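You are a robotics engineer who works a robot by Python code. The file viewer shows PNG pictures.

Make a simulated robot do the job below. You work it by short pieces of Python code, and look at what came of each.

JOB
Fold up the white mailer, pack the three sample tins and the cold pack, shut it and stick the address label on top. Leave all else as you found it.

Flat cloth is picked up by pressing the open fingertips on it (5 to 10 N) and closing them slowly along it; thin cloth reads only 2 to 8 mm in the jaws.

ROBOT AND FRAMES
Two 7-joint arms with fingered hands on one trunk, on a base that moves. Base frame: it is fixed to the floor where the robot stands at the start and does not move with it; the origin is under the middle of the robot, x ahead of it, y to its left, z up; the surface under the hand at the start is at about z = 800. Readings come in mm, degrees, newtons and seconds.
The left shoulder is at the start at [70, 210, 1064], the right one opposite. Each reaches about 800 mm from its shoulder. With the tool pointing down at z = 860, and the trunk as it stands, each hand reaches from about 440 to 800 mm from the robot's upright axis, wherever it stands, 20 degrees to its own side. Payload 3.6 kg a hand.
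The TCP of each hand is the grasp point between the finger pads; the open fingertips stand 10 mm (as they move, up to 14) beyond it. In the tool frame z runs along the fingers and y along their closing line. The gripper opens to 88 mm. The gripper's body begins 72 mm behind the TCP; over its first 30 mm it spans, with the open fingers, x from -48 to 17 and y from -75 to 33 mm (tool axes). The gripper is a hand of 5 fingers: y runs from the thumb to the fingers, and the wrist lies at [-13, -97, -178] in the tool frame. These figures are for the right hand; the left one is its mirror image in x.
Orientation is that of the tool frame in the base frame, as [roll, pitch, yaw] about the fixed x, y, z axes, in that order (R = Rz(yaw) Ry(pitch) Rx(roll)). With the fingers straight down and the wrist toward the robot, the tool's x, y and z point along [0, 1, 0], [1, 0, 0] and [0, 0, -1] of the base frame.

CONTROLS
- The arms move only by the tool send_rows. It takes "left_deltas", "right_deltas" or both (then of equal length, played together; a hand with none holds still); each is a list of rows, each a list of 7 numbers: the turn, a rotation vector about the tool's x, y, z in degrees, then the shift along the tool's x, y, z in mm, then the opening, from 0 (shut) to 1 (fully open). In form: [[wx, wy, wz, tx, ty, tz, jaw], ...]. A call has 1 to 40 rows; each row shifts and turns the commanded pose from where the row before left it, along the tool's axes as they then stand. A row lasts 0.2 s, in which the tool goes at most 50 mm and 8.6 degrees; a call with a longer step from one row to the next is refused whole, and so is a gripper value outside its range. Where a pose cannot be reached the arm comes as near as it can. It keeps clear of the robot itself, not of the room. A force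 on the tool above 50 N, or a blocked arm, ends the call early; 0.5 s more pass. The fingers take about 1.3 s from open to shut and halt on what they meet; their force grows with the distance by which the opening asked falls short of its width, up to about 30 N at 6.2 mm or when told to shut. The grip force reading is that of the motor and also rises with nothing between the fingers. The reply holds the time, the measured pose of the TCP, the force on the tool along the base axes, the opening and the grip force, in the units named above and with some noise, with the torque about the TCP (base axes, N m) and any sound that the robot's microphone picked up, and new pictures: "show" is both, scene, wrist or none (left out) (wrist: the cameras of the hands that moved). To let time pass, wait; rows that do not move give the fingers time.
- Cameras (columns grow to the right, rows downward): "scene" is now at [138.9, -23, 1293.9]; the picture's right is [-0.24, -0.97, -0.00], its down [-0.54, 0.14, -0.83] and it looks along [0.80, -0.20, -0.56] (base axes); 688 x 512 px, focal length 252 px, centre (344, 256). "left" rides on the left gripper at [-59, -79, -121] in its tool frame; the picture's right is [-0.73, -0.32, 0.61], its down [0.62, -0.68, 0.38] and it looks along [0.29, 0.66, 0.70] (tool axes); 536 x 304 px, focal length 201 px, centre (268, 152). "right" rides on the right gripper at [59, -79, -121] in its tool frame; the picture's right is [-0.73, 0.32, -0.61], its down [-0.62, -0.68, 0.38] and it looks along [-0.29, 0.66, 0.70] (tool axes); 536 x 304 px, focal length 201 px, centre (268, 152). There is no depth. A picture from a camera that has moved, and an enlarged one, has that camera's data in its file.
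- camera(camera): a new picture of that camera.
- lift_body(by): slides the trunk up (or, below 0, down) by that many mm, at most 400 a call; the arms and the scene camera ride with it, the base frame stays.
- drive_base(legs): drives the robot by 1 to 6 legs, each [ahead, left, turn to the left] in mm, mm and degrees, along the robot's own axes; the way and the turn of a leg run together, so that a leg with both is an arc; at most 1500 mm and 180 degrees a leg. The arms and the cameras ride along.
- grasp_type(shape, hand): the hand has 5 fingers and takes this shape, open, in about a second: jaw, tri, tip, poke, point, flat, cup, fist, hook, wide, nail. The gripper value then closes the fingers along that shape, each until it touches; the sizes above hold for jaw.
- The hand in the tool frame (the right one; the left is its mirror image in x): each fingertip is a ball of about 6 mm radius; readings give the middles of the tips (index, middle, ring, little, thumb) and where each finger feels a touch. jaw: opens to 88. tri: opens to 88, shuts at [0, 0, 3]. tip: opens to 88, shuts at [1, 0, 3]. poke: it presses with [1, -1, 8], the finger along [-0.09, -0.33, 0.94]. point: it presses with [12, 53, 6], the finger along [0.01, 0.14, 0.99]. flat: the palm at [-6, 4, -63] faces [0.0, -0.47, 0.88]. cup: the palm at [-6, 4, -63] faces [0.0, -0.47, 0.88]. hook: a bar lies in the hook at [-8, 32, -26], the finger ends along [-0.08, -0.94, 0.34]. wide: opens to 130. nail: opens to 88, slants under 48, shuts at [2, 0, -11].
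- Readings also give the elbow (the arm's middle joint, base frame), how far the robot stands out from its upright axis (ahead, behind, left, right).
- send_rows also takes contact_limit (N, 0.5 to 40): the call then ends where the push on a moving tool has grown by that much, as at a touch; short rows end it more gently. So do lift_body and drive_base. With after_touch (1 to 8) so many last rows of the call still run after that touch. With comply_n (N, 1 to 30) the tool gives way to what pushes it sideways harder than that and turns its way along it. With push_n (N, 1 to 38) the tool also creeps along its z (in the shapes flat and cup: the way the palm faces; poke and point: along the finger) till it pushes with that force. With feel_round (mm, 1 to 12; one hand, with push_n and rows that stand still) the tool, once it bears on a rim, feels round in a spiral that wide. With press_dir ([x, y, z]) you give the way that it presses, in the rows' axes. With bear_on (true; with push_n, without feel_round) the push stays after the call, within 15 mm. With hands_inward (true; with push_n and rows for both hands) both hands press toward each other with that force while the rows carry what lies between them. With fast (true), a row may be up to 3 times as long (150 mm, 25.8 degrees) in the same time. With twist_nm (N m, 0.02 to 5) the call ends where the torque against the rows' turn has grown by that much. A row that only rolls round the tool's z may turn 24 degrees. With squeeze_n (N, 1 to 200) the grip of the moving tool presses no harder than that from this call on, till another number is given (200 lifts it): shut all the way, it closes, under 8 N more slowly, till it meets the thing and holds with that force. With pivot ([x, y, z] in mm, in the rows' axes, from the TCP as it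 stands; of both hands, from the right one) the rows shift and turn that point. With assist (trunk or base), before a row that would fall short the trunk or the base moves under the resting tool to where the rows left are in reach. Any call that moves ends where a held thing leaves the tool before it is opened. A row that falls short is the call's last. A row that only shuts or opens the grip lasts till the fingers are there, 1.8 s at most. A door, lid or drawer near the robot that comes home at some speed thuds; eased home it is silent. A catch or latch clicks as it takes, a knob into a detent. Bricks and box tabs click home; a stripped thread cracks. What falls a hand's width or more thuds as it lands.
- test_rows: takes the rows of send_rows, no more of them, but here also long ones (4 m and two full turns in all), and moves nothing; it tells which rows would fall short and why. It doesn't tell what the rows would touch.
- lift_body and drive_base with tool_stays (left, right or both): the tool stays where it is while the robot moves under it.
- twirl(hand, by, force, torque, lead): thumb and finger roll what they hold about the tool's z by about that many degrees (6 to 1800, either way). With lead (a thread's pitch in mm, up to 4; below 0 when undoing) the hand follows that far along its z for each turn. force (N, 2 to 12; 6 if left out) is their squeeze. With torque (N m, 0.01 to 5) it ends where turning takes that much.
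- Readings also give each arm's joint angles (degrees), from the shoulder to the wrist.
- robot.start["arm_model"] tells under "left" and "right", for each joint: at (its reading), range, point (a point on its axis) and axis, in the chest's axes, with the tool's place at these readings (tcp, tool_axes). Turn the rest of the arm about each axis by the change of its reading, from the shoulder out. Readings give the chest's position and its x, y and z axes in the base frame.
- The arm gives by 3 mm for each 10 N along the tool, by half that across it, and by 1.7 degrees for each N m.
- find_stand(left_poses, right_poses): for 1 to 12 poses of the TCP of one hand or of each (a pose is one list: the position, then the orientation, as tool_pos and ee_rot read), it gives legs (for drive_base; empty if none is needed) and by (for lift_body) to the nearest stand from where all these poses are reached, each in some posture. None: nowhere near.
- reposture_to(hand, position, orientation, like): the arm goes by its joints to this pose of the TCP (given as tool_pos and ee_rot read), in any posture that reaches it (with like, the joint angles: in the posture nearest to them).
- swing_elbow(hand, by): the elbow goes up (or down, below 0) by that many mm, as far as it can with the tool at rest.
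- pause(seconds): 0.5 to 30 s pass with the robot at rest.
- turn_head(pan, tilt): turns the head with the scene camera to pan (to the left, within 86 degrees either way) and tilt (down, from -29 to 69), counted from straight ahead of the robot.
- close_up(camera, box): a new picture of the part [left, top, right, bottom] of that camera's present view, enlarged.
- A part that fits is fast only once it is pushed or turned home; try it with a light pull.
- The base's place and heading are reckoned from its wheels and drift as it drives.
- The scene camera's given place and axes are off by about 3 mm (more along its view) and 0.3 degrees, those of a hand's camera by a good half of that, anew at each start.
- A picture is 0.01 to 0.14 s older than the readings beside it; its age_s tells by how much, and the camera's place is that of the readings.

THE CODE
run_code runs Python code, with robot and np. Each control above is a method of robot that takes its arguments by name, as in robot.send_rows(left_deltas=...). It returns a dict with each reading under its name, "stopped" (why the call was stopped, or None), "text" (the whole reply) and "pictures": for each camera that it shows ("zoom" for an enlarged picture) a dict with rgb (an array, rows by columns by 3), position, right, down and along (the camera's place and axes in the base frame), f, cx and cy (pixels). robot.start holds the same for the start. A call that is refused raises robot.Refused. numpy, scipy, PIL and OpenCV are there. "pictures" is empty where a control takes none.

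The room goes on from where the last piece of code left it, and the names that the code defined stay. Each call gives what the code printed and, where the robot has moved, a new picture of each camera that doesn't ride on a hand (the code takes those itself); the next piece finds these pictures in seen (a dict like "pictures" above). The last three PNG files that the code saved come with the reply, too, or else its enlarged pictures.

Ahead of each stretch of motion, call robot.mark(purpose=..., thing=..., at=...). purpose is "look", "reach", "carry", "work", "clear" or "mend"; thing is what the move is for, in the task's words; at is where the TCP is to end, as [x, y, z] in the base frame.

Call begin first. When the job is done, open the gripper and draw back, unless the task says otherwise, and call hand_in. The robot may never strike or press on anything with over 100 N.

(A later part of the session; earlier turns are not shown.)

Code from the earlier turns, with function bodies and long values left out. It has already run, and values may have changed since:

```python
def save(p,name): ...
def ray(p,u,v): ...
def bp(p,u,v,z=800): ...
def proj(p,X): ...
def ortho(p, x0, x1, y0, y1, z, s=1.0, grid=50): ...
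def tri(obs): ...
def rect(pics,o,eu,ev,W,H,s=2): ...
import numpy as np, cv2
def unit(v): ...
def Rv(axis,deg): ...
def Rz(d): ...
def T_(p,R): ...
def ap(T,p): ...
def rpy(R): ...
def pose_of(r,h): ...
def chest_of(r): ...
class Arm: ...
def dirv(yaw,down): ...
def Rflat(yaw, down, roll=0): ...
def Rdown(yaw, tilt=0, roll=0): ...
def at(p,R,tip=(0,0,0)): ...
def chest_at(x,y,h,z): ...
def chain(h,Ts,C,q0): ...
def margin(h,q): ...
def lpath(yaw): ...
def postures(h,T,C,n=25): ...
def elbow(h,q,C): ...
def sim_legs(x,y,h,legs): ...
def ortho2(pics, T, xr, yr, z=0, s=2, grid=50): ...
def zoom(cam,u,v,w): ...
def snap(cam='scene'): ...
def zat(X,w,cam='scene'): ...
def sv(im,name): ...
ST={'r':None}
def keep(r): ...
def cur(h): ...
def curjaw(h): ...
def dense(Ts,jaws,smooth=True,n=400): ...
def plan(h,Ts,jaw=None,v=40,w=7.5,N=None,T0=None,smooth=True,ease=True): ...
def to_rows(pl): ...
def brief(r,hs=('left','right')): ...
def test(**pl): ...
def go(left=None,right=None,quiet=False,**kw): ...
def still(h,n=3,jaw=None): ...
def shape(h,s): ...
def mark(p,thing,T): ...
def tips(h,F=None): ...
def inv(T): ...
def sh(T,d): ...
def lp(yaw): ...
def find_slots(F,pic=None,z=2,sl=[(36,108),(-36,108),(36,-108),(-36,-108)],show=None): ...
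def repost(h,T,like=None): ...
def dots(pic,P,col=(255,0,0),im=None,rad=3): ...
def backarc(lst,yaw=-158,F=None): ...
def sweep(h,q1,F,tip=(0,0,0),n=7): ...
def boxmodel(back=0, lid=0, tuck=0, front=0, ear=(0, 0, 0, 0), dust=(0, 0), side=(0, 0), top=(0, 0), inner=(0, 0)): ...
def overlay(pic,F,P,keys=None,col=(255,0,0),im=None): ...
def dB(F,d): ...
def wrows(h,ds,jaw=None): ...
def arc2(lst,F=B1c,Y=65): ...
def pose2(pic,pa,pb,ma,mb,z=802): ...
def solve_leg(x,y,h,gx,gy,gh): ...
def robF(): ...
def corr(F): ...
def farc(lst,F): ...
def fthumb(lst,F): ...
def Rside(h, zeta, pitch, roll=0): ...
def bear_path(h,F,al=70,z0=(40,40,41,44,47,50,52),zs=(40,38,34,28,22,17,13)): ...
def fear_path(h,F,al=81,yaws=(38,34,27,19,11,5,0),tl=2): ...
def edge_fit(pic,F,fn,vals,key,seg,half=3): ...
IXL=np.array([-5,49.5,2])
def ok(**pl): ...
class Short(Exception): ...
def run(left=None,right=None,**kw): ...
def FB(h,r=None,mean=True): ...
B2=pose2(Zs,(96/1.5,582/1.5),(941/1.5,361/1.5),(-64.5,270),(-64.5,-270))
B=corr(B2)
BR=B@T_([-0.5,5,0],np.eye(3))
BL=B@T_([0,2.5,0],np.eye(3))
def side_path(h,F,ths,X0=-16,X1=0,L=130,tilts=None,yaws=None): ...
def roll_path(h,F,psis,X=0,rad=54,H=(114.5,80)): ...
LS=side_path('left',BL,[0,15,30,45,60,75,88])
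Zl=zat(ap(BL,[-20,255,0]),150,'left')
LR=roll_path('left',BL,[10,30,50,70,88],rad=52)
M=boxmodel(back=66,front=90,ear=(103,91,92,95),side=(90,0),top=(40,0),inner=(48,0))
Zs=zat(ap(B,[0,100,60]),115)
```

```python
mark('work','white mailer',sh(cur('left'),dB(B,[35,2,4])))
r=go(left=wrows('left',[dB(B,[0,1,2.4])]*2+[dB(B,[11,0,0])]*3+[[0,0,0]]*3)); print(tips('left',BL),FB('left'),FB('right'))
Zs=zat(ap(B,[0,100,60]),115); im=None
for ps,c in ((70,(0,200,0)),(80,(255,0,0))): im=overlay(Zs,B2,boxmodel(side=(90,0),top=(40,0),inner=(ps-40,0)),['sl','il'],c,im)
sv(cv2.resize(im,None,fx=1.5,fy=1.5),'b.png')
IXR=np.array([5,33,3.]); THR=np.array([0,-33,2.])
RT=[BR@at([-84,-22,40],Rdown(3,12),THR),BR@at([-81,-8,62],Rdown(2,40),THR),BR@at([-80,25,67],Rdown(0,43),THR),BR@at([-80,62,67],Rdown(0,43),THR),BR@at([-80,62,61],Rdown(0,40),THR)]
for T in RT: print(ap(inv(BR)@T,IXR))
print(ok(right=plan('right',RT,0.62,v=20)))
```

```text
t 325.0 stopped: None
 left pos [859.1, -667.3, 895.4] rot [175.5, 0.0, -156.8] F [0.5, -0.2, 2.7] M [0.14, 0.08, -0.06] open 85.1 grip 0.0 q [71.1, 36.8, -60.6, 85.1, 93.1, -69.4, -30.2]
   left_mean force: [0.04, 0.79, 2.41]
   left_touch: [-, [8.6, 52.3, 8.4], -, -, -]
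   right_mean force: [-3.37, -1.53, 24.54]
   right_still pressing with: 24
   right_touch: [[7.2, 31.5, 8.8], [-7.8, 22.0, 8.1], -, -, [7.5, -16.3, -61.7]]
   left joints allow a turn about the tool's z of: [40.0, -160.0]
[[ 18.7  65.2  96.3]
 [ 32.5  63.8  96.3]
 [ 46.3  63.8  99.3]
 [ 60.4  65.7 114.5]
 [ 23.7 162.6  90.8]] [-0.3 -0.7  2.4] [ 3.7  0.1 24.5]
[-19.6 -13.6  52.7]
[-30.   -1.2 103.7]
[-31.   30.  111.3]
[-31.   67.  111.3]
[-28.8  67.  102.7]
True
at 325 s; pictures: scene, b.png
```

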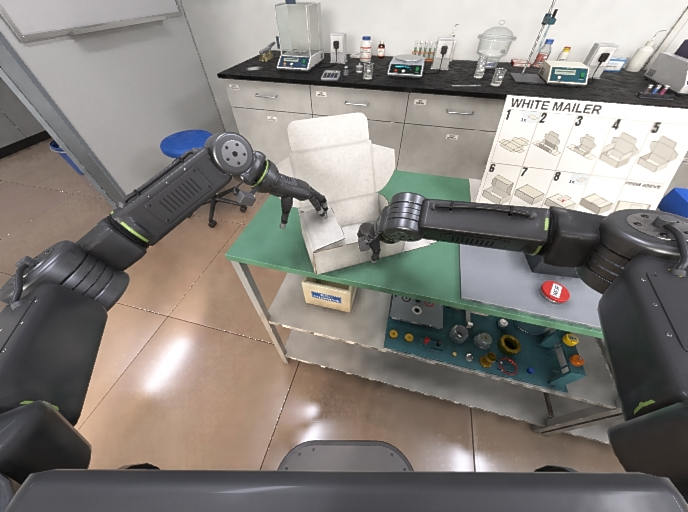

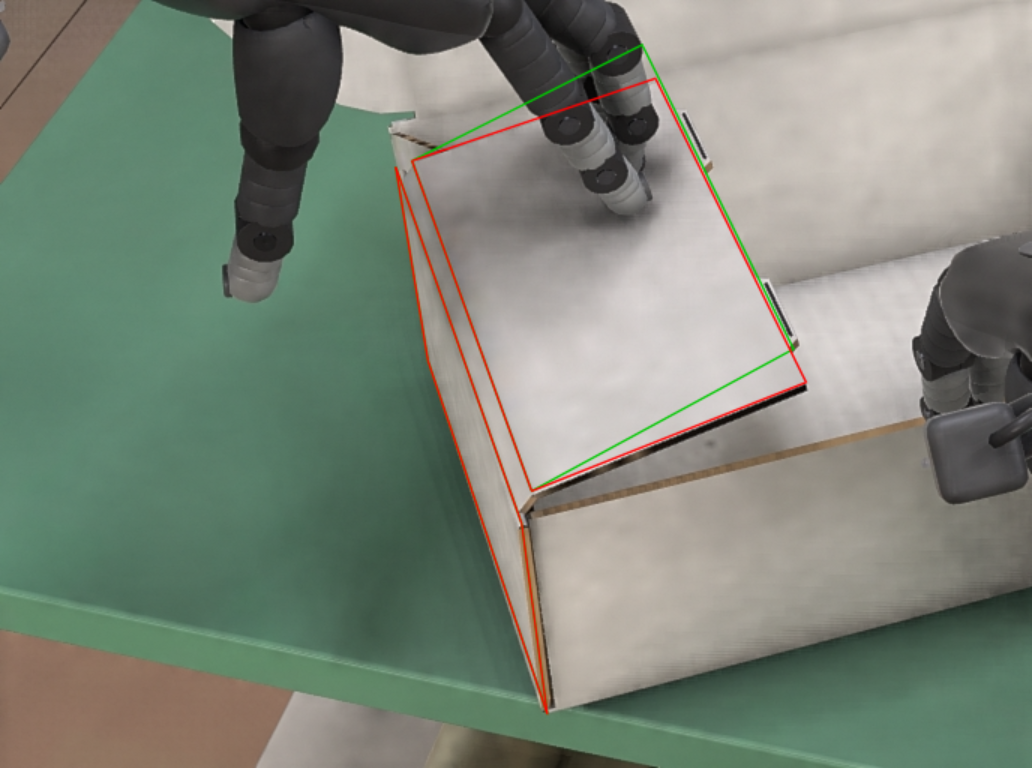

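```python
print([np.round(ap(inv(BR),T[:3,3]),1) for T in RT])
p=snap('scene'); sv(p['rgb'] if isinstance(p,dict) else p,'s.png')
```

```text
[array([-52.2, -20.3,  48.8]), array([-57. ,  -7.2,  84.7]), array([-57.2,  25. ,  91. ]), array([-57.2,  62. ,  91. ]), array([-56. ,  62. ,  83.7])]
at 325 s; pictures: s.png
```

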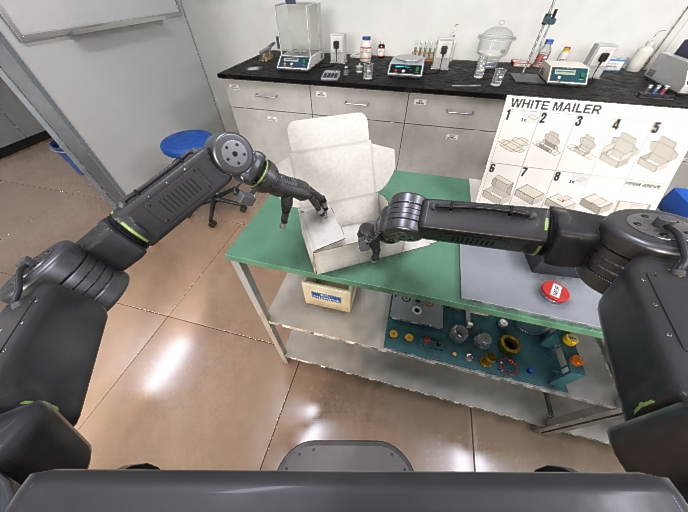

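```python
z=zat(B2[:3,3]+np.array([0,0,50]),200); sv(z['rgb'],'z.png')
pl=snap('left'); pr=snap('right')
sv(cv2.resize(pl['rgb'],None,fx=2,fy=2,interpolation=cv2.INTER_CUBIC),'l.png'); sv(cv2.resize(pr['rgb'],None,fx=2,fy=2,interpolation=cv2.INTER_CUBIC),'r.png')
print(ST['r']['text'])
for T in RT:
    Tb=inv(BR)@T; print(np.round(Tb[:3,3],1), np.round(Tb[:3,:3],2).tolist())
print(IXR,THR,IXL)
print(np.round(inv(BL)@cur('left'),2)); print(np.round(inv(BR)@cur('right'),2))
```

```text
time_s: 325.0
left_tool_pos: [859.1, -667.3, 895.4]
left_ee_rot: [175.5, 0.0, -156.8]
left_force: [0.5, -0.2, 2.7]
left_mean force: [0.04, 0.79, 2.41]
left_torque: [0.14, 0.08, -0.06]
left_opening: 85.1
left_finger_force: 0.0
left_shape: jaw
left_fingertips: [[-5.0, 48.0, 2.9], [8.8, 49.4, 3.0], [22.6, 49.6, 0.0], [36.7, 48.8, -15.3], [-0.1, -49.5, 0.7]]
left_touch: [-, [8.6, 52.3, 8.4], -, -, -]
left_joint angles: [71.1, 36.8, -60.6, 85.1, 93.1, -69.4, -30.2]
left_elbow: [1131.6, -924.0, 994.6]
right_tool_pos: [874.1, -512.5, 812.7]
right_ee_rot: [-179.1, -0.1, -62.8]
right_force: [-4.4, -2.7, 24.0]
right_mean force: [-3.37, -1.53, 24.54]
right_still pressing with: 24
right_torque: [-0.42, 0.65, -0.07]
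right_opening: 41.5
right_finger_force: 0.8
right_shape: jaw
right_fingertips: [[4.7, 30.7, 2.8], [-10.0, 24.0, 2.3], [-23.4, 18.4, 0.2], [-35.6, 20.9, -9.9], [-0.3, -26.4, 2.4]]
right_touch: [[7.2, 31.5, 8.8], [-7.8, 22.0, 8.1], -, -, [7.5, -16.3, -61.7]]
right_joint angles: [85.0, 35.3, -97.0, 103.7, 53.7, -58.4, 57.2]
right_elbow: [1061.5, -187.7, 1041.0]
left joints allow a turn about the tool's z of: [40.0, -160.0]
trunk travel left (down, up): [-601.0, 339.0]
robot x, y, heading: [1422.7, -530.4, -175.4]
stands out: [631.0, 267.0, 452.0, 428.0]
chest position: [1424.4, -526.8, 1065.4]
chest axes: [[-0.9969, -0.0781, -0.0003], [0.0781, -0.9969, -0.0005], [-0.0003, -0.0005, 1.0]]
head pan, tilt: [-0.1, 48.1]
[-52.2 -20.3  48.8] [[-0.05, 0.98, 0.21], [1.0, 0.05, 0.01], [0.0, 0.21, -0.98]]
[-57.   -7.2  84.7] [[-0.03, 0.77, 0.64], [1.0, 0.03, 0.02], [0.0, 0.64, -0.77]]
[-57.2  25.   91. ] [[0.0, 0.73, 0.68], [1.0, -0.0, 0.0], [0.0, 0.68, -0.73]]
[-57.2  62.   91. ] [[0.0, 0.73, 0.68], [1.0, -0.0, 0.0], [0.0, 0.68, -0.73]]
[-56.   62.   83.7] [[0.0, 0.77, 0.64], [1.0, -0.0, -0.0], [0.0, 0.64, -0.77]]
[ 5. 33.  3.] [  0. -33.   2.] [-5.  49.5  2. ]
[[  1.   -0.   -0.   23.8]
 [ -0.   -1.   -0.1 113.3]
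 [ -0.    0.1  -1.   95.4]
 [  0.    0.    0.    1. ]]
[[ -0.1   1.   -0.  -50.8]
 [  1.    0.1   0.  -25.5]
 [  0.   -0.   -1.   12.7]
 [  0.    0.    0.    1. ]]
at 325 s; pictures: z.png, l.png, r.png
```

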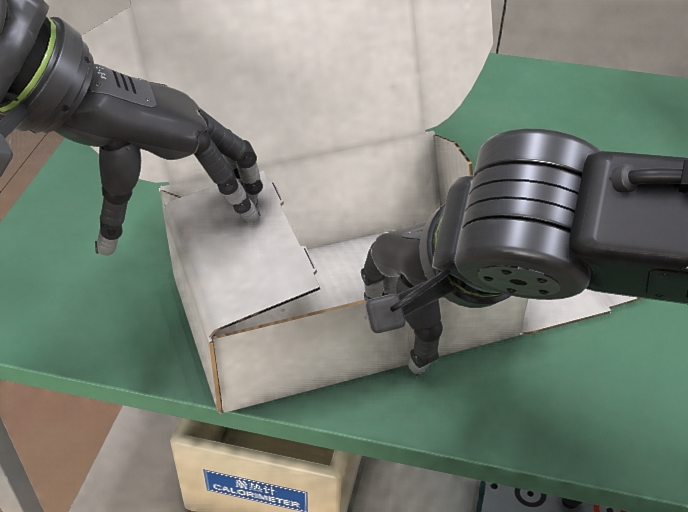

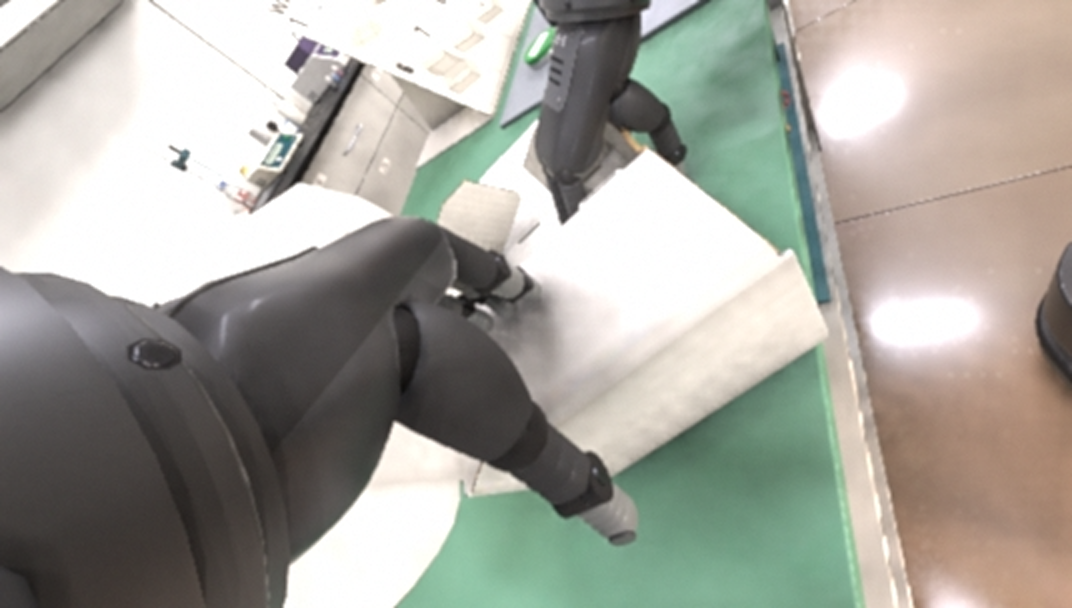

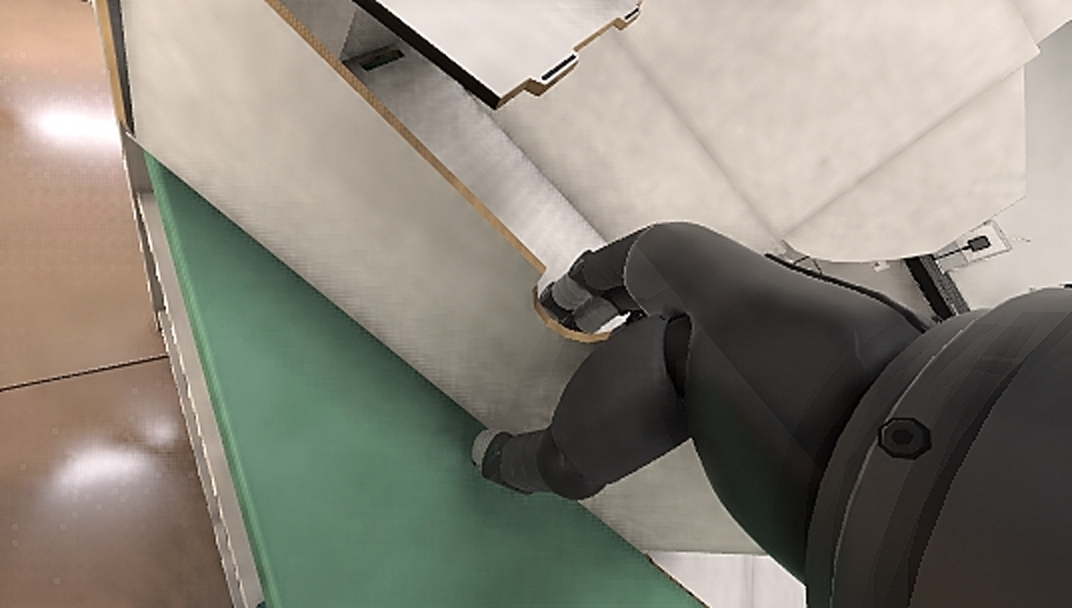

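```python
mark('reach','left inner wall of the mailer',RT[-1])
T0=sh(cur('right'),[0,0,-10])
pl=plan('right',RT,0.62,v=20,T0=T0)
r=run(right=pl,show='wrist')
print(np.round(inv(BR)@cur('right'),2)); print(tips('right',BR)); print(FB('left'),FB('right'))
z=zat(B2[:3,3]+np.array([0,0,50]),200); sv(z['rgb'],'z.png')
pl_=snap('left'); pr=snap('right')
sv(cv2.resize(pl_['rgb'],None,fx=2,fy=2,interpolation=cv2.INTER_CUBIC),'l.png'); sv(cv2.resize(pr['rgb'],None,fx=2,fy=2,interpolation=cv2.INTER_CUBIC),'r.png')
```

```text
t 326.0 stopped: stopped in row 3 (right hand): the held thing left the tool; the commanded pose is now the measured one
 right pos [877.0, -511.7, 815.8] rot [179.2, 0.2, -63.0] F [0.8, -0.6, 1.3] M [-0.02, -0.01, -0.04] open 52.3 grip 0.0 q [84.5, 36.5, -96.1, 106.6, 50.5, -59.3, 59.3]
   left_touch: [-, [7.4, 49.3, 9.9], -, -, -]
   right_touch: [-, -, -, -, [6.4, -19.0, -57.7]]
   right joints allow a turn about the tool's z of: [110.0, -110.0]
   stopped in row 3 (right hand): the held thing left the tool; the commanded pose is now the measured one
[[ -0.1   1.    0.  -53.8]
 [  1.    0.1  -0.  -25.1]
 [ -0.    0.   -1.   15.8]
 [  0.    0.    0.    1. ]]
[[-21.1 -16.9  13.6]
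 [-20.5 -32.7  14. ]
 [-19.2 -45.5  16.1]
 [-16.7 -58.8  26.2]
 [-87.1 -27.1  12.9]]
[0.3 0.5 2. ] [-0.5  0.9  1.3]
at 326 s; pictures: scene, z.png, l.png, r.png
```

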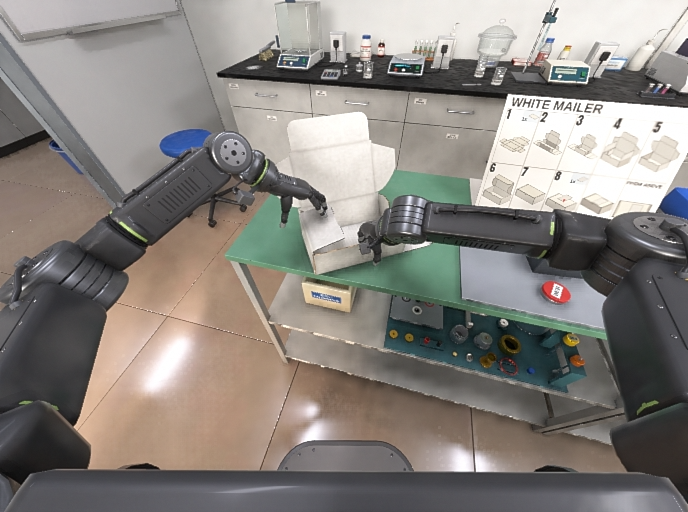

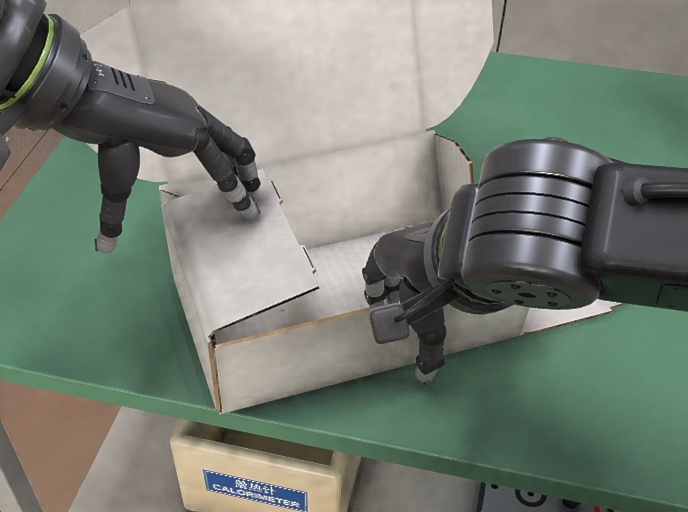

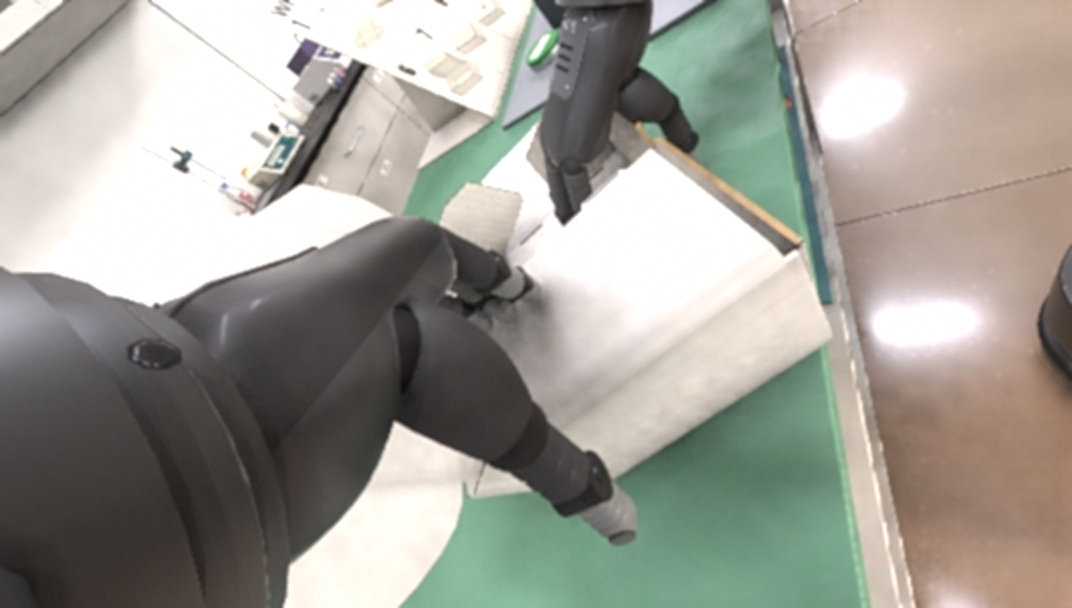

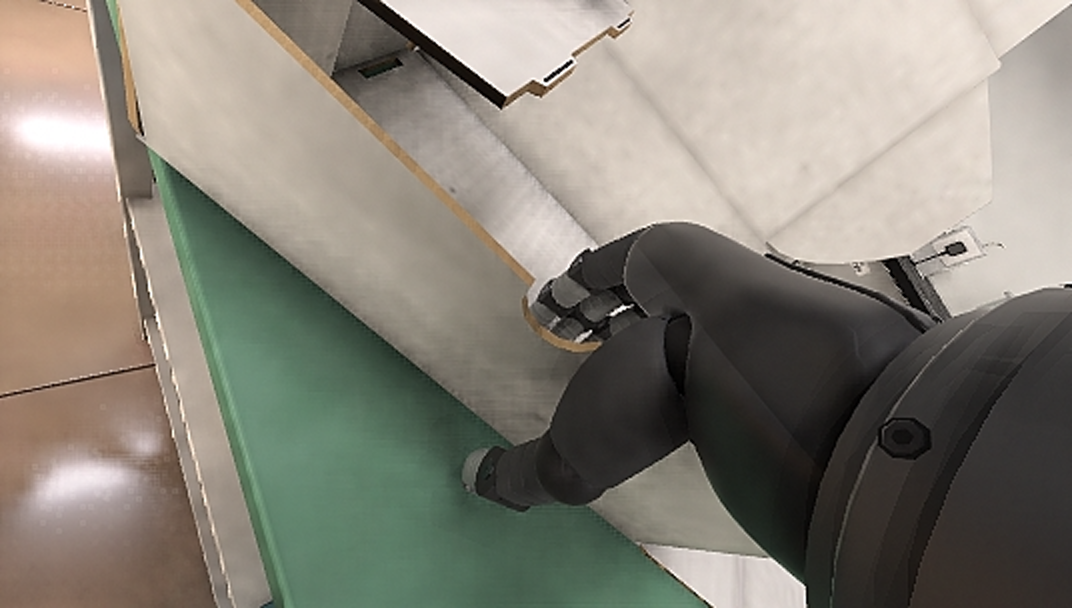

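```python
pl=plan('right',RT,0.62,v=20)
r=run(right=pl,show='wrist')
print(np.round(inv(BR)@cur('right'),2)); print(tips('right',BR)); print(FB('left'),FB('right'))
def views(w=200,dz=50,cams=('left','right')):
    z=zat(B2[:3,3]+np.array([0,0,dz]),w); sv(z['rgb'],'z.png'); out={'z':z}
    for c in cams:
        p=snap(c); out[c]=p; sv(cv2.resize(p['rgb'],None,fx=2,fy=2,interpolation=cv2.INTER_CUBIC),c[0]+'.png')
    return out
V=views()
```

```text
t 329.1 stopped: None
 right pos [915.3, -589.8, 885.7] rot [139.8, -0.2, -66.5] F [0.0, 0.3, -0.1] M [0.01, 0.01, 0.0] open 53.5 grip 0.1 q [69.4, 30.9, -90.8, 125.1, -7.6, -75.5, 85.9]
   left_touch: [-, [8.6, 53.7, 10.6], -, -, -]
   right joints allow a turn about the tool's z of: [10.0, -200.0]
[[ -0.    0.8   0.7 -58. ]
 [  1.    0.    0.   61.8]
 [  0.    0.7  -0.8  85.7]
 [  0.    0.    0.    1. ]]
[[-31.1  67.8 105.1]
 [-31.5  52.  105. ]
 [-32.5  39.2 106.9]
 [-37.6  25.7 115.6]
 [-82.1  61.9  62.2]]
[ 0.5 -1.   1.4] [-0.1 -0.3 -0.1]
at 329 s; pictures: scene, z.png, l.png, r.png
```

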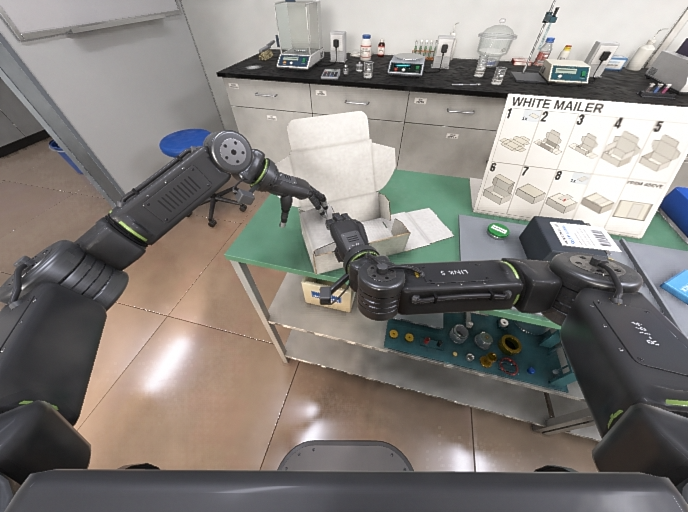

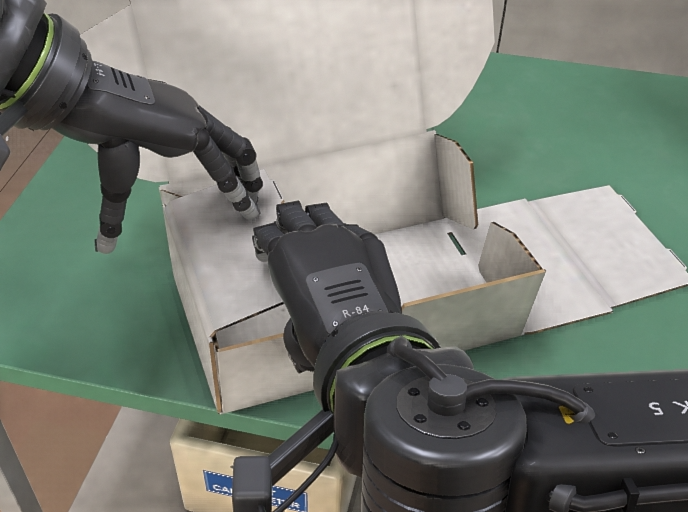

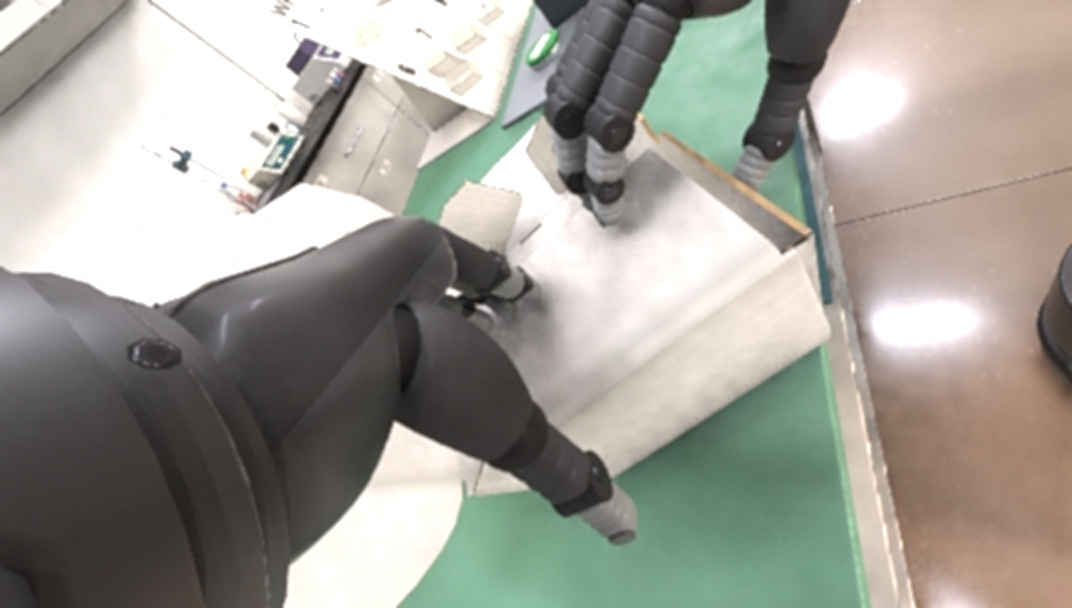

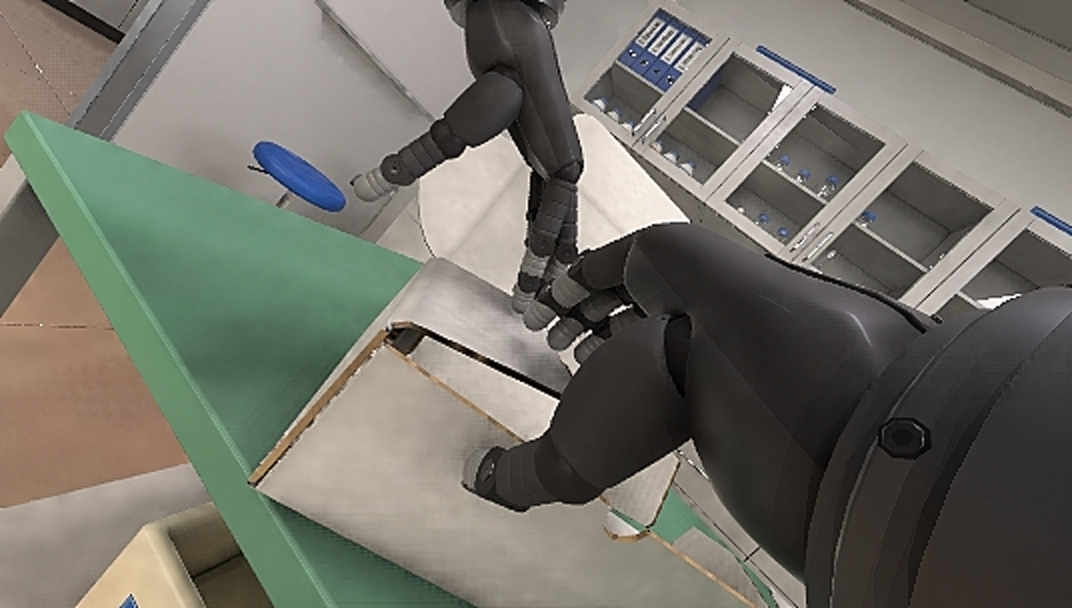

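```python
M=boxmodel(back=66,lid=2,tuck=0,front=83,ear=(92,91,92,95),dust=(0,0),side=(90,0),top=(40,0),inner=(40,0))
print({k:np.round(v).tolist() for k,v in M.items()})
im=overlay(V['z'],B2,M); sv(im,'o.png')
im=overlay(V['right'],BR,M); sv(cv2.resize(np.array(im),None,fx=2,fy=2),'o2.png')
im=overlay(V['left'],BL,M); sv(cv2.resize(np.array(im),None,fx=2,fy=2),'o3.png')
```

```text
{'base': [[70.0, 117.0, 2.0], [70.0, -117.0, 2.0], [-70.0, -117.0, 2.0], [-70.0, 117.0, 2.0]], 'back': [[70.0, 115.0, 2.0], [100.0, 115.0, 69.0], [100.0, -115.0, 69.0], [70.0, -115.0, 2.0]], 'front': [[-70.0, -114.0, 2.0], [-79.0, -114.0, 73.0], [-79.0, 114.0, 73.0], [-70.0, 114.0, 2.0]], 'ebl': [[71.0, 114.0, 4.0], [99.0, 114.0, 67.0], [61.0, 113.0, 81.0], [33.0, 112.0, 79.0], [13.0, 112.0, 33.0], [16.0, 112.0, 29.0]], 'ebr': [[71.0, -114.0, 4.0], [99.0, -114.0, 67.0], [61.0, -113.0, 81.0], [33.0, -113.0, 79.0], [13.0, -113.0, 33.0], [16.0, -113.0, 29.0]], 'efl': [[-70.0, 114.0, 4.0], [-79.0, 114.0, 72.0], [-38.0, 113.0, 75.0], [-12.0, 112.0, 65.0], [-6.0, 112.0, 15.0], [-10.0, 112.0, 12.0]], 'efr': [[-70.0, -114.0, 4.0], [-79.0, -114.0, 72.0], [-38.0, -110.0, 75.0], [-13.0, -108.0, 65.0], [-6.0, -108.0, 15.0], [-10.0, -109.0, 12.0]], 'lid': [[100.0, 106.0, 69.0], [151.0, 106.0, 196.0], [151.0, -106.0, 196.0], [100.0, -106.0, 69.0]], 'tuck': [[151.0, 101.0, 196.0], [169.0, 101.0, 239.0], [174.0, 95.0, 252.0], [176.0, 81.0, 258.0], [176.0, -81.0, 258.0], [174.0, -95.0, 252.0], [169.0, -101.0, 239.0], [151.0, -101.0, 196.0]], 'dl': [[101.0, 106.0, 71.0], [103.0, 122.0, 75.0], [106.0, 138.0, 84.0], [113.0, 156.0, 102.0], [122.0, 170.0, 124.0], [140.0, 170.0, 168.0], [149.0, 106.0, 189.0]], 'sl': [[-72.0, 118.0, 2.0], [-72.0, 118.0, 76.0], [72.0, 118.0, 76.0], [72.0, 117.0, 2.0]], 'il': [[-66.0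, 113.0, 81.0], [-65.0, 43.0, 93.0], [64.0, 43.0, 93.0], [66.0, 113.0, 81.0]], 'dr': [[101.0, -106.0, 71.0], [103.0, -122.0, 75.0], [106.0, -138.0, 84.0], [113.0, -156.0, 102.0], [122.0, -170.0, 124.0], [140.0, -170.0, 168.0], [149.0, -106.0, 189.0]], 'sr': [[72.0, -117.0, 2.0], [72.0, -192.0, 2.0], [-71.0, -192.0, 2.0], [-72.0, -118.0, 2.0]], 'ir': [[67.0, -198.0, 2.0], [65.0, -270.0, 2.0], [-64.0, -270.0, 2.0], [-66.0, -199.0, 2.0]]}
at 329 s; pictures: o.png, o2.png, o3.png
```

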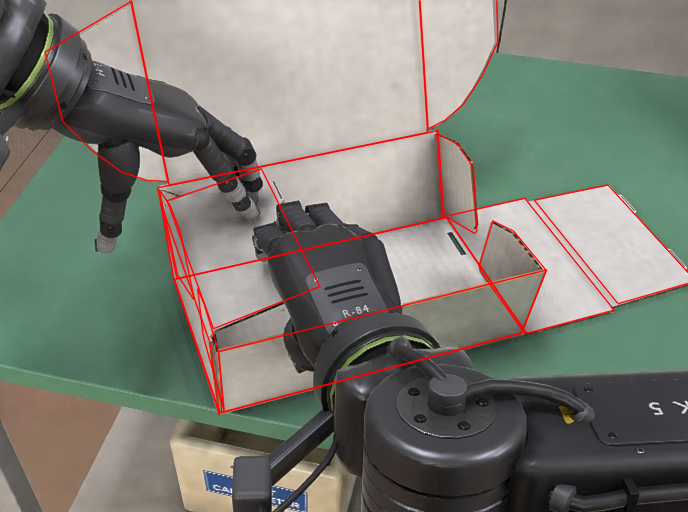

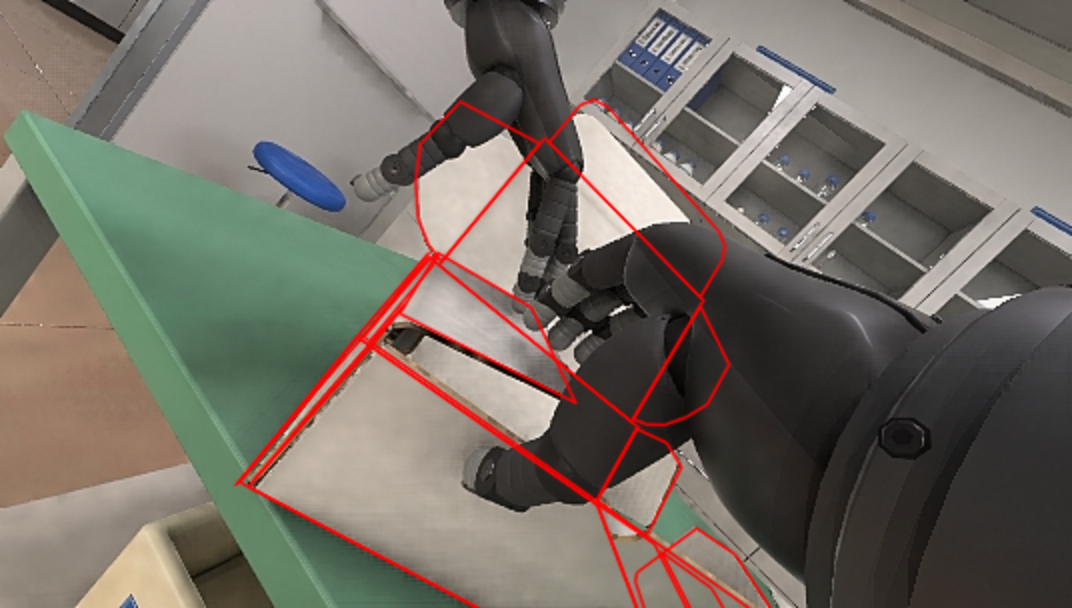

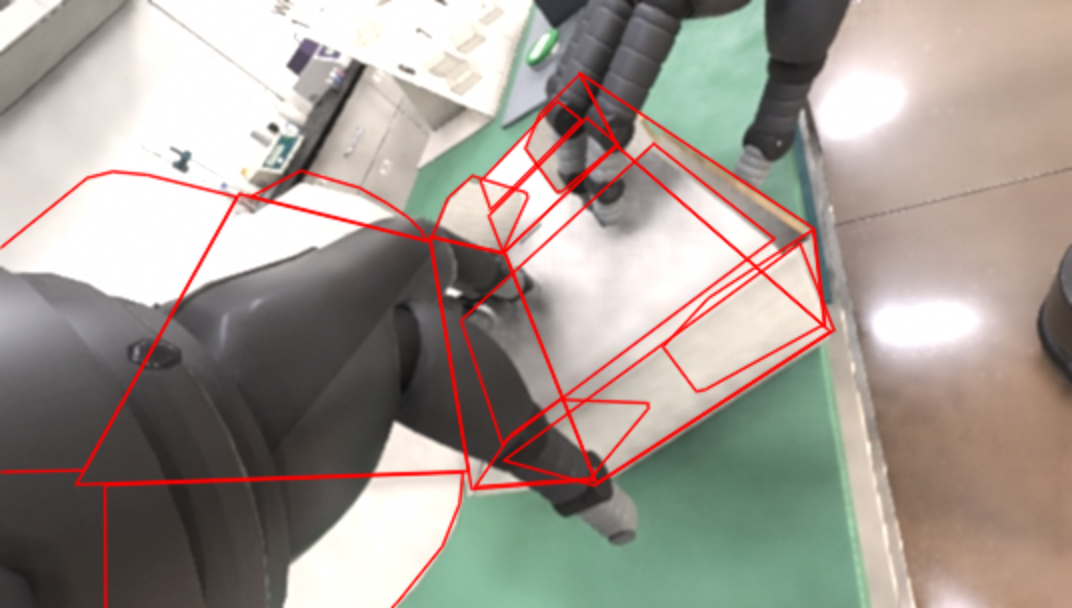

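```python
def skel(h,jaw=1.0):
    # rough spheres (x,y,z,r) of the hand in the tool frame, jaw shape
    g=6+44*jaw; S=[]
    def seg(a,b,ra,rb,n,name):
        for t in np.linspace(0,1,n): S.append((name,np.array(a,float)*(1-t)+np.array(b,float)*t,ra*(1-t)+rb*t))
    for nm,x,dz in (('ix',5,0),('md',-9,1),('rg',-23,-2),('lt',-36,-16)):
        tip=[x,g,2+dz]; pip=[x*1.05,22+0.62*g,-42+dz*0.5]; mcp=[x*1.1+2,20,-76]
        seg(tip,pip,6.5,9,6,nm); seg(pip,mcp,9,11,5,nm)
    seg([0,-g,1],[0,-18-0.55*g,-36],6.5,10,5,'th'); seg([0,-18-0.55*g,-36],[2,-32,-75],10,16,5,'th')
    for x in (-34,-15,3):
        seg([x,18,-80],[x,-55,-120],15,18,6,'palm')
    seg([-13,-50,-125],[-13,-97,-178],36,45,4,'wrist')
    S.append(('cam',np.array([59,-79,-121.]),18))
    P=np.array([s[1] for s in S]); 
    if h=='left': P[:,0]*=-1
    return [s[0] for s in S],P,np.array([s[2] for s in S])
def polydist(P,poly):
    poly=np.array(poly,float); n=np.cross(poly[1]-poly[0],poly[-1]-poly[0]); n/=np.linalg.norm(n)
    d=(P-poly[0])@n; Q=P-np.outer(d,n); m=len(poly); sg=[]; de=[]
    for i in range(m):
        a,b=poly[i],poly[(i+1)%m]; e=b-a; sg.append(np.cross(e,Q-a)@n)
        t=np.clip((P-a)@e/(e@e),0,1); de.append(np.linalg.norm(P-a-np.outer(t,e),axis=1))
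    sg=np.array(sg); ins=(sg>=-1e-6).all(0)|(sg<=1e-6).all(0)
    return np.where(ins,np.abs(d),np.min(de,0))
def clear(h,Tb,M,jaw=1.0,thr=8,skip=()):
    N,P,R=skel(h,jaw); W=P@Tb[:3,:3].T+Tb[:3,3]; out=[]
    for k,poly in M.items():
        if k in skip: continue
        d=polydist(W,poly)-R-1; i=d.argmin()
        if d[i]<thr: out.append(f'{k}/{N[i]}:{d[i]:.0f}')
    d=W[:,2]-R; i=d.argmin()
    if d[i]<thr: out.append(f'table/{N[i]}:{d[i]:.0f}')
    return out
from scipy.spatial.transform import Rotation as Rot, Slerp
def slerp(Ra,Rb,t): return Slerp([0,1],Rot.from_matrix([Ra,Rb]))(t).as_matrix()
R0=(inv(BL)@cur('left'))[:3,:3]; RJ=Rside('left',-12,16)
LP=[T_([24,132,116],slerp(R0,RJ,0.08)),T_([28,185,112],slerp(R0,RJ,0.4)),T_([50,205,75],slerp(R0,RJ,0.8)),T_([66,170,52],RJ),T_([66,128,48],RJ),T_([62,117,48],RJ)]
pl=plan('left',[BL@T for T in LP],1.0,v=30)
print(type(pl),len(pl),[type(x) for x in pl]); 
rows=to_rows(pl); print(len(rows))
def poses_of(h,rows,T0=None):
    T=cur(h) if T0 is None else T0; out=[]
    for r in rows:
        T=T@T_(r[3:6],Rot.from_rotvec(np.radians(r[:3])).as_matrix()); out.append(T)
    return out
for T in poses_of('left',rows):
    Tb=inv(BL)@T; print(np.round(Tb[:3,3]),clear('left',Tb,M))
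print(ok(left=pl))
for b,x in ((72,52),(80,42),(90,31)):
    M2=boxmodel(back=b,lid=2,tuck=0,front=88,ear=(90,91,90,95),dust=(0,0),side=(90,0),top=(40,0),inner=(40,0))
    print(b,clear('left',T_([x,116,48],RJ),M2,thr=15))
```

```text
<class 'tuple'> 2 [<class 'list'>, <class 'numpy.ndarray'>]
17
[ 24. 122. 108.] []
[ 24. 138. 116.] []
[ 24. 152. 116.] []
[ 25. 165. 115.] []
[ 26. 176. 114.] []
[ 28. 184. 112.] []
[ 31. 191. 109.] []
[ 35. 196. 104.] []
[ 39. 201.  97.] []
[ 43. 204.  89.] []
[ 47. 205.  80.] []
[ 51. 204.  73.] []
[ 56. 197.  65.] []
[ 61. 184.  57.] []
[ 68. 159.  50.] []
[ 67. 131.  48.] []
[ 62. 117.  48.] ['sl/th:1']
True
72 ['back/ix:6', 'ebl/ix:7', 'efl/th:7', 'lid/ix:12', 'dl/ix:14', 'sl/th:0', 'table/lt:11']
80 ['back/ix:4', 'ebl/ix:5', 'efl/th:4', 'lid/ix:14', 'sl/th:0', 'table/lt:11']
90 ['back/ix:2', 'ebl/rg:4', 'efl/th:4', 'sl/th:0', 'table/lt:11']
at 329 s; pictures: scene
```

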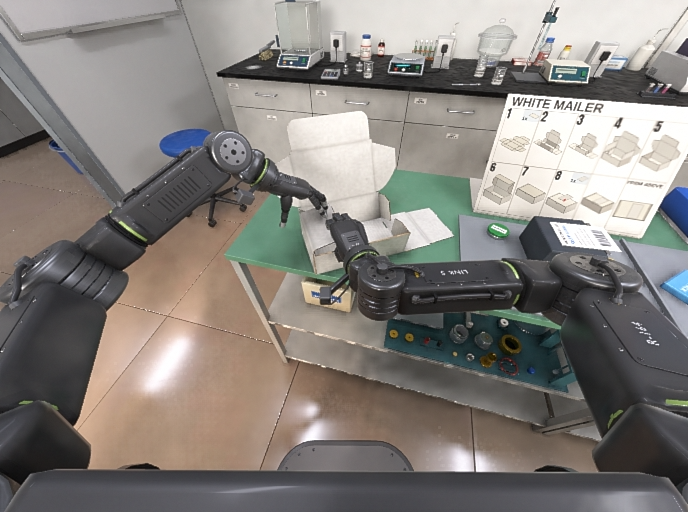

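```python
mark('reach','back wall of the mailer',BL@LP[-1])
rr=wrows('right',[dB(B,[1.5,0,-3.5]),dB(B,[1,0,-3])],0.62)
LP[-1]=T_([60,118,48],RJ)
lr=still('left',1,1.0)+to_rows(plan('left',[BL@T for T in LP],1.0,v=30))
rr=rr+[[0]*6+[0.62]]*(len(lr)-2)
r=run(left=lr,right=rr)
print(np.round(inv(BL)@cur('left'),2)); print(tips('left',BL)); print(tips('right',BR)); print(FB('left'),FB('right'))
V=views()
```

```text
t 333.3 stopped: None
 left pos [827.7, -688.5, 847.2] rot [179.5, 74.0, -78.9] F [0.0, -0.9, 0.0] M [0.03, -0.05, 0.05] open 85.3 grip 0.0 q [48.7, 49.8, -63.9, 91.6, 114.2, -9.7, 28.8]
 right pos [912.3, -591.6, 878.7] rot [139.7, -0.2, -66.4] F [0.7, 0.2, 2.9] M [0.01, 0.07, -0.01] open 52.5 grip 0.1 q [68.6, 30.8, -91.1, 123.9, -8.8, -74.6, 86.3]
   left_touch: [[-7.9, 43.1, -2.8], -, -, -, -]
   right_touch: [-, [-13.0, 31.7, 10.0], -, -, [0.1, -29.0, 5.9]]
   left joints allow a turn about the tool's z of: [80.0, 0.0]
   right joints allow a turn about the tool's z of: [10.0, -200.0]
[[  0.1   1.   -0.2  61. ]
 [  0.3  -0.2  -0.9 120.3]
 [ -1.    0.   -0.3  47.2]
 [  0.    0.    0.    1. ]]
[[108.3 107.5  51.8]
 [108.3 109.5  38.1]
 [110.9 116.3  25.6]
 [113.9 134.7  16.3]
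 [ 12.4 129.7  47. ]]
[[-27.7  68.4  98.1]
 [-27.5  51.7  95.9]
 [-28.8  40.  100.6]
 [-34.1  26.2 108.6]
 [-78.6  62.3  55.2]]
[0.4 0.8 0. ] [-0.7  0.1  2.9]
at 333 s; pictures: scene, z.png, l.png, r.png
```

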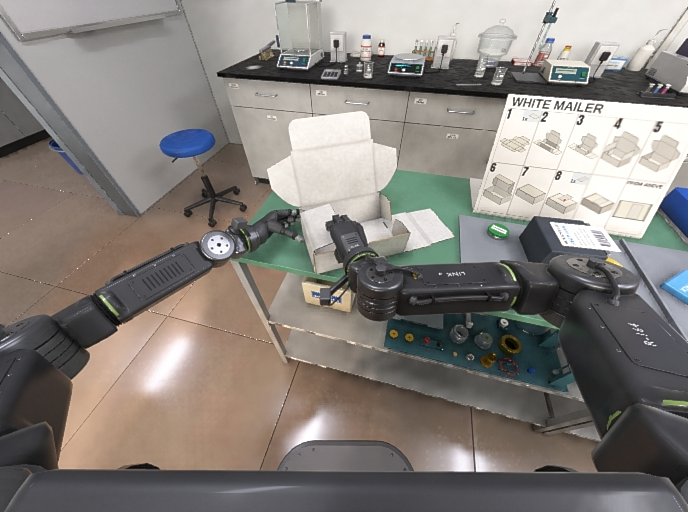

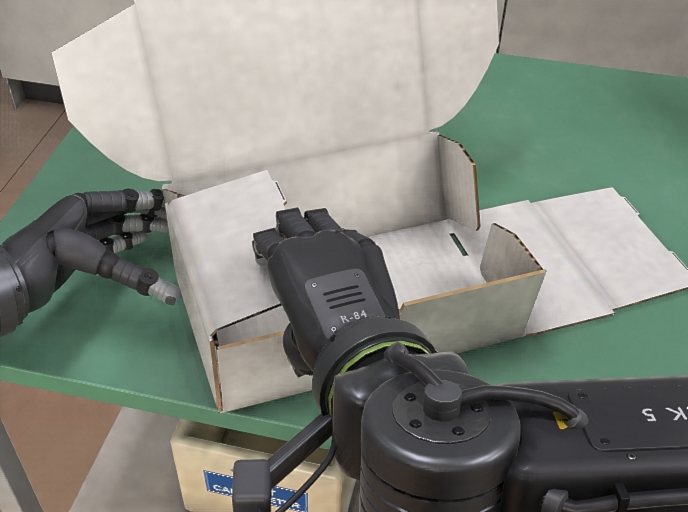

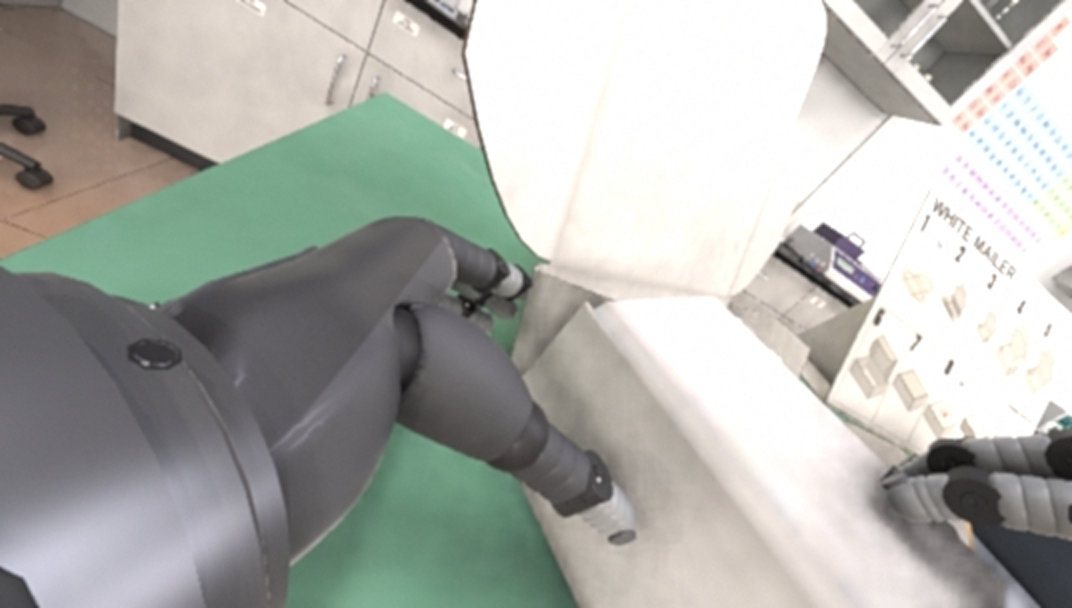

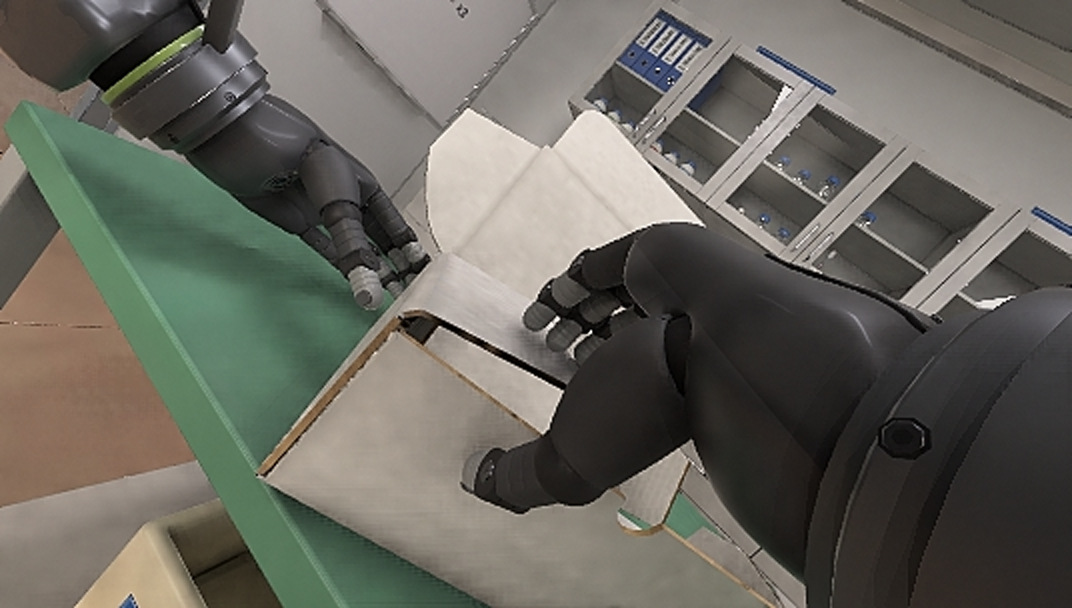

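```python
za=zat(ap(B2,[-70,117,20]),115); zb=zat(ap(B2,[0,-117,20]),115)
M=boxmodel(back=66,lid=2,tuck=0,front=85,ear=(92,91,92,95),dust=(0,0),side=(90,0),top=(40,0),inner=(40,0))
sv(overlay(za,B2,M,['base','front','back','sl','sr']),'o.png'); sv(overlay(zb,B2,M,['base','front','back','sl','sr']),'o2.png')
im=overlay(V['left'],BL,M,['base','back','sl','il','ebl','dl']); sv(cv2.resize(np.array(im),None,fx=2,fy=2),'o3.png')
```

```text
at 333 s; pictures: o.png, o2.png, o3.png
```

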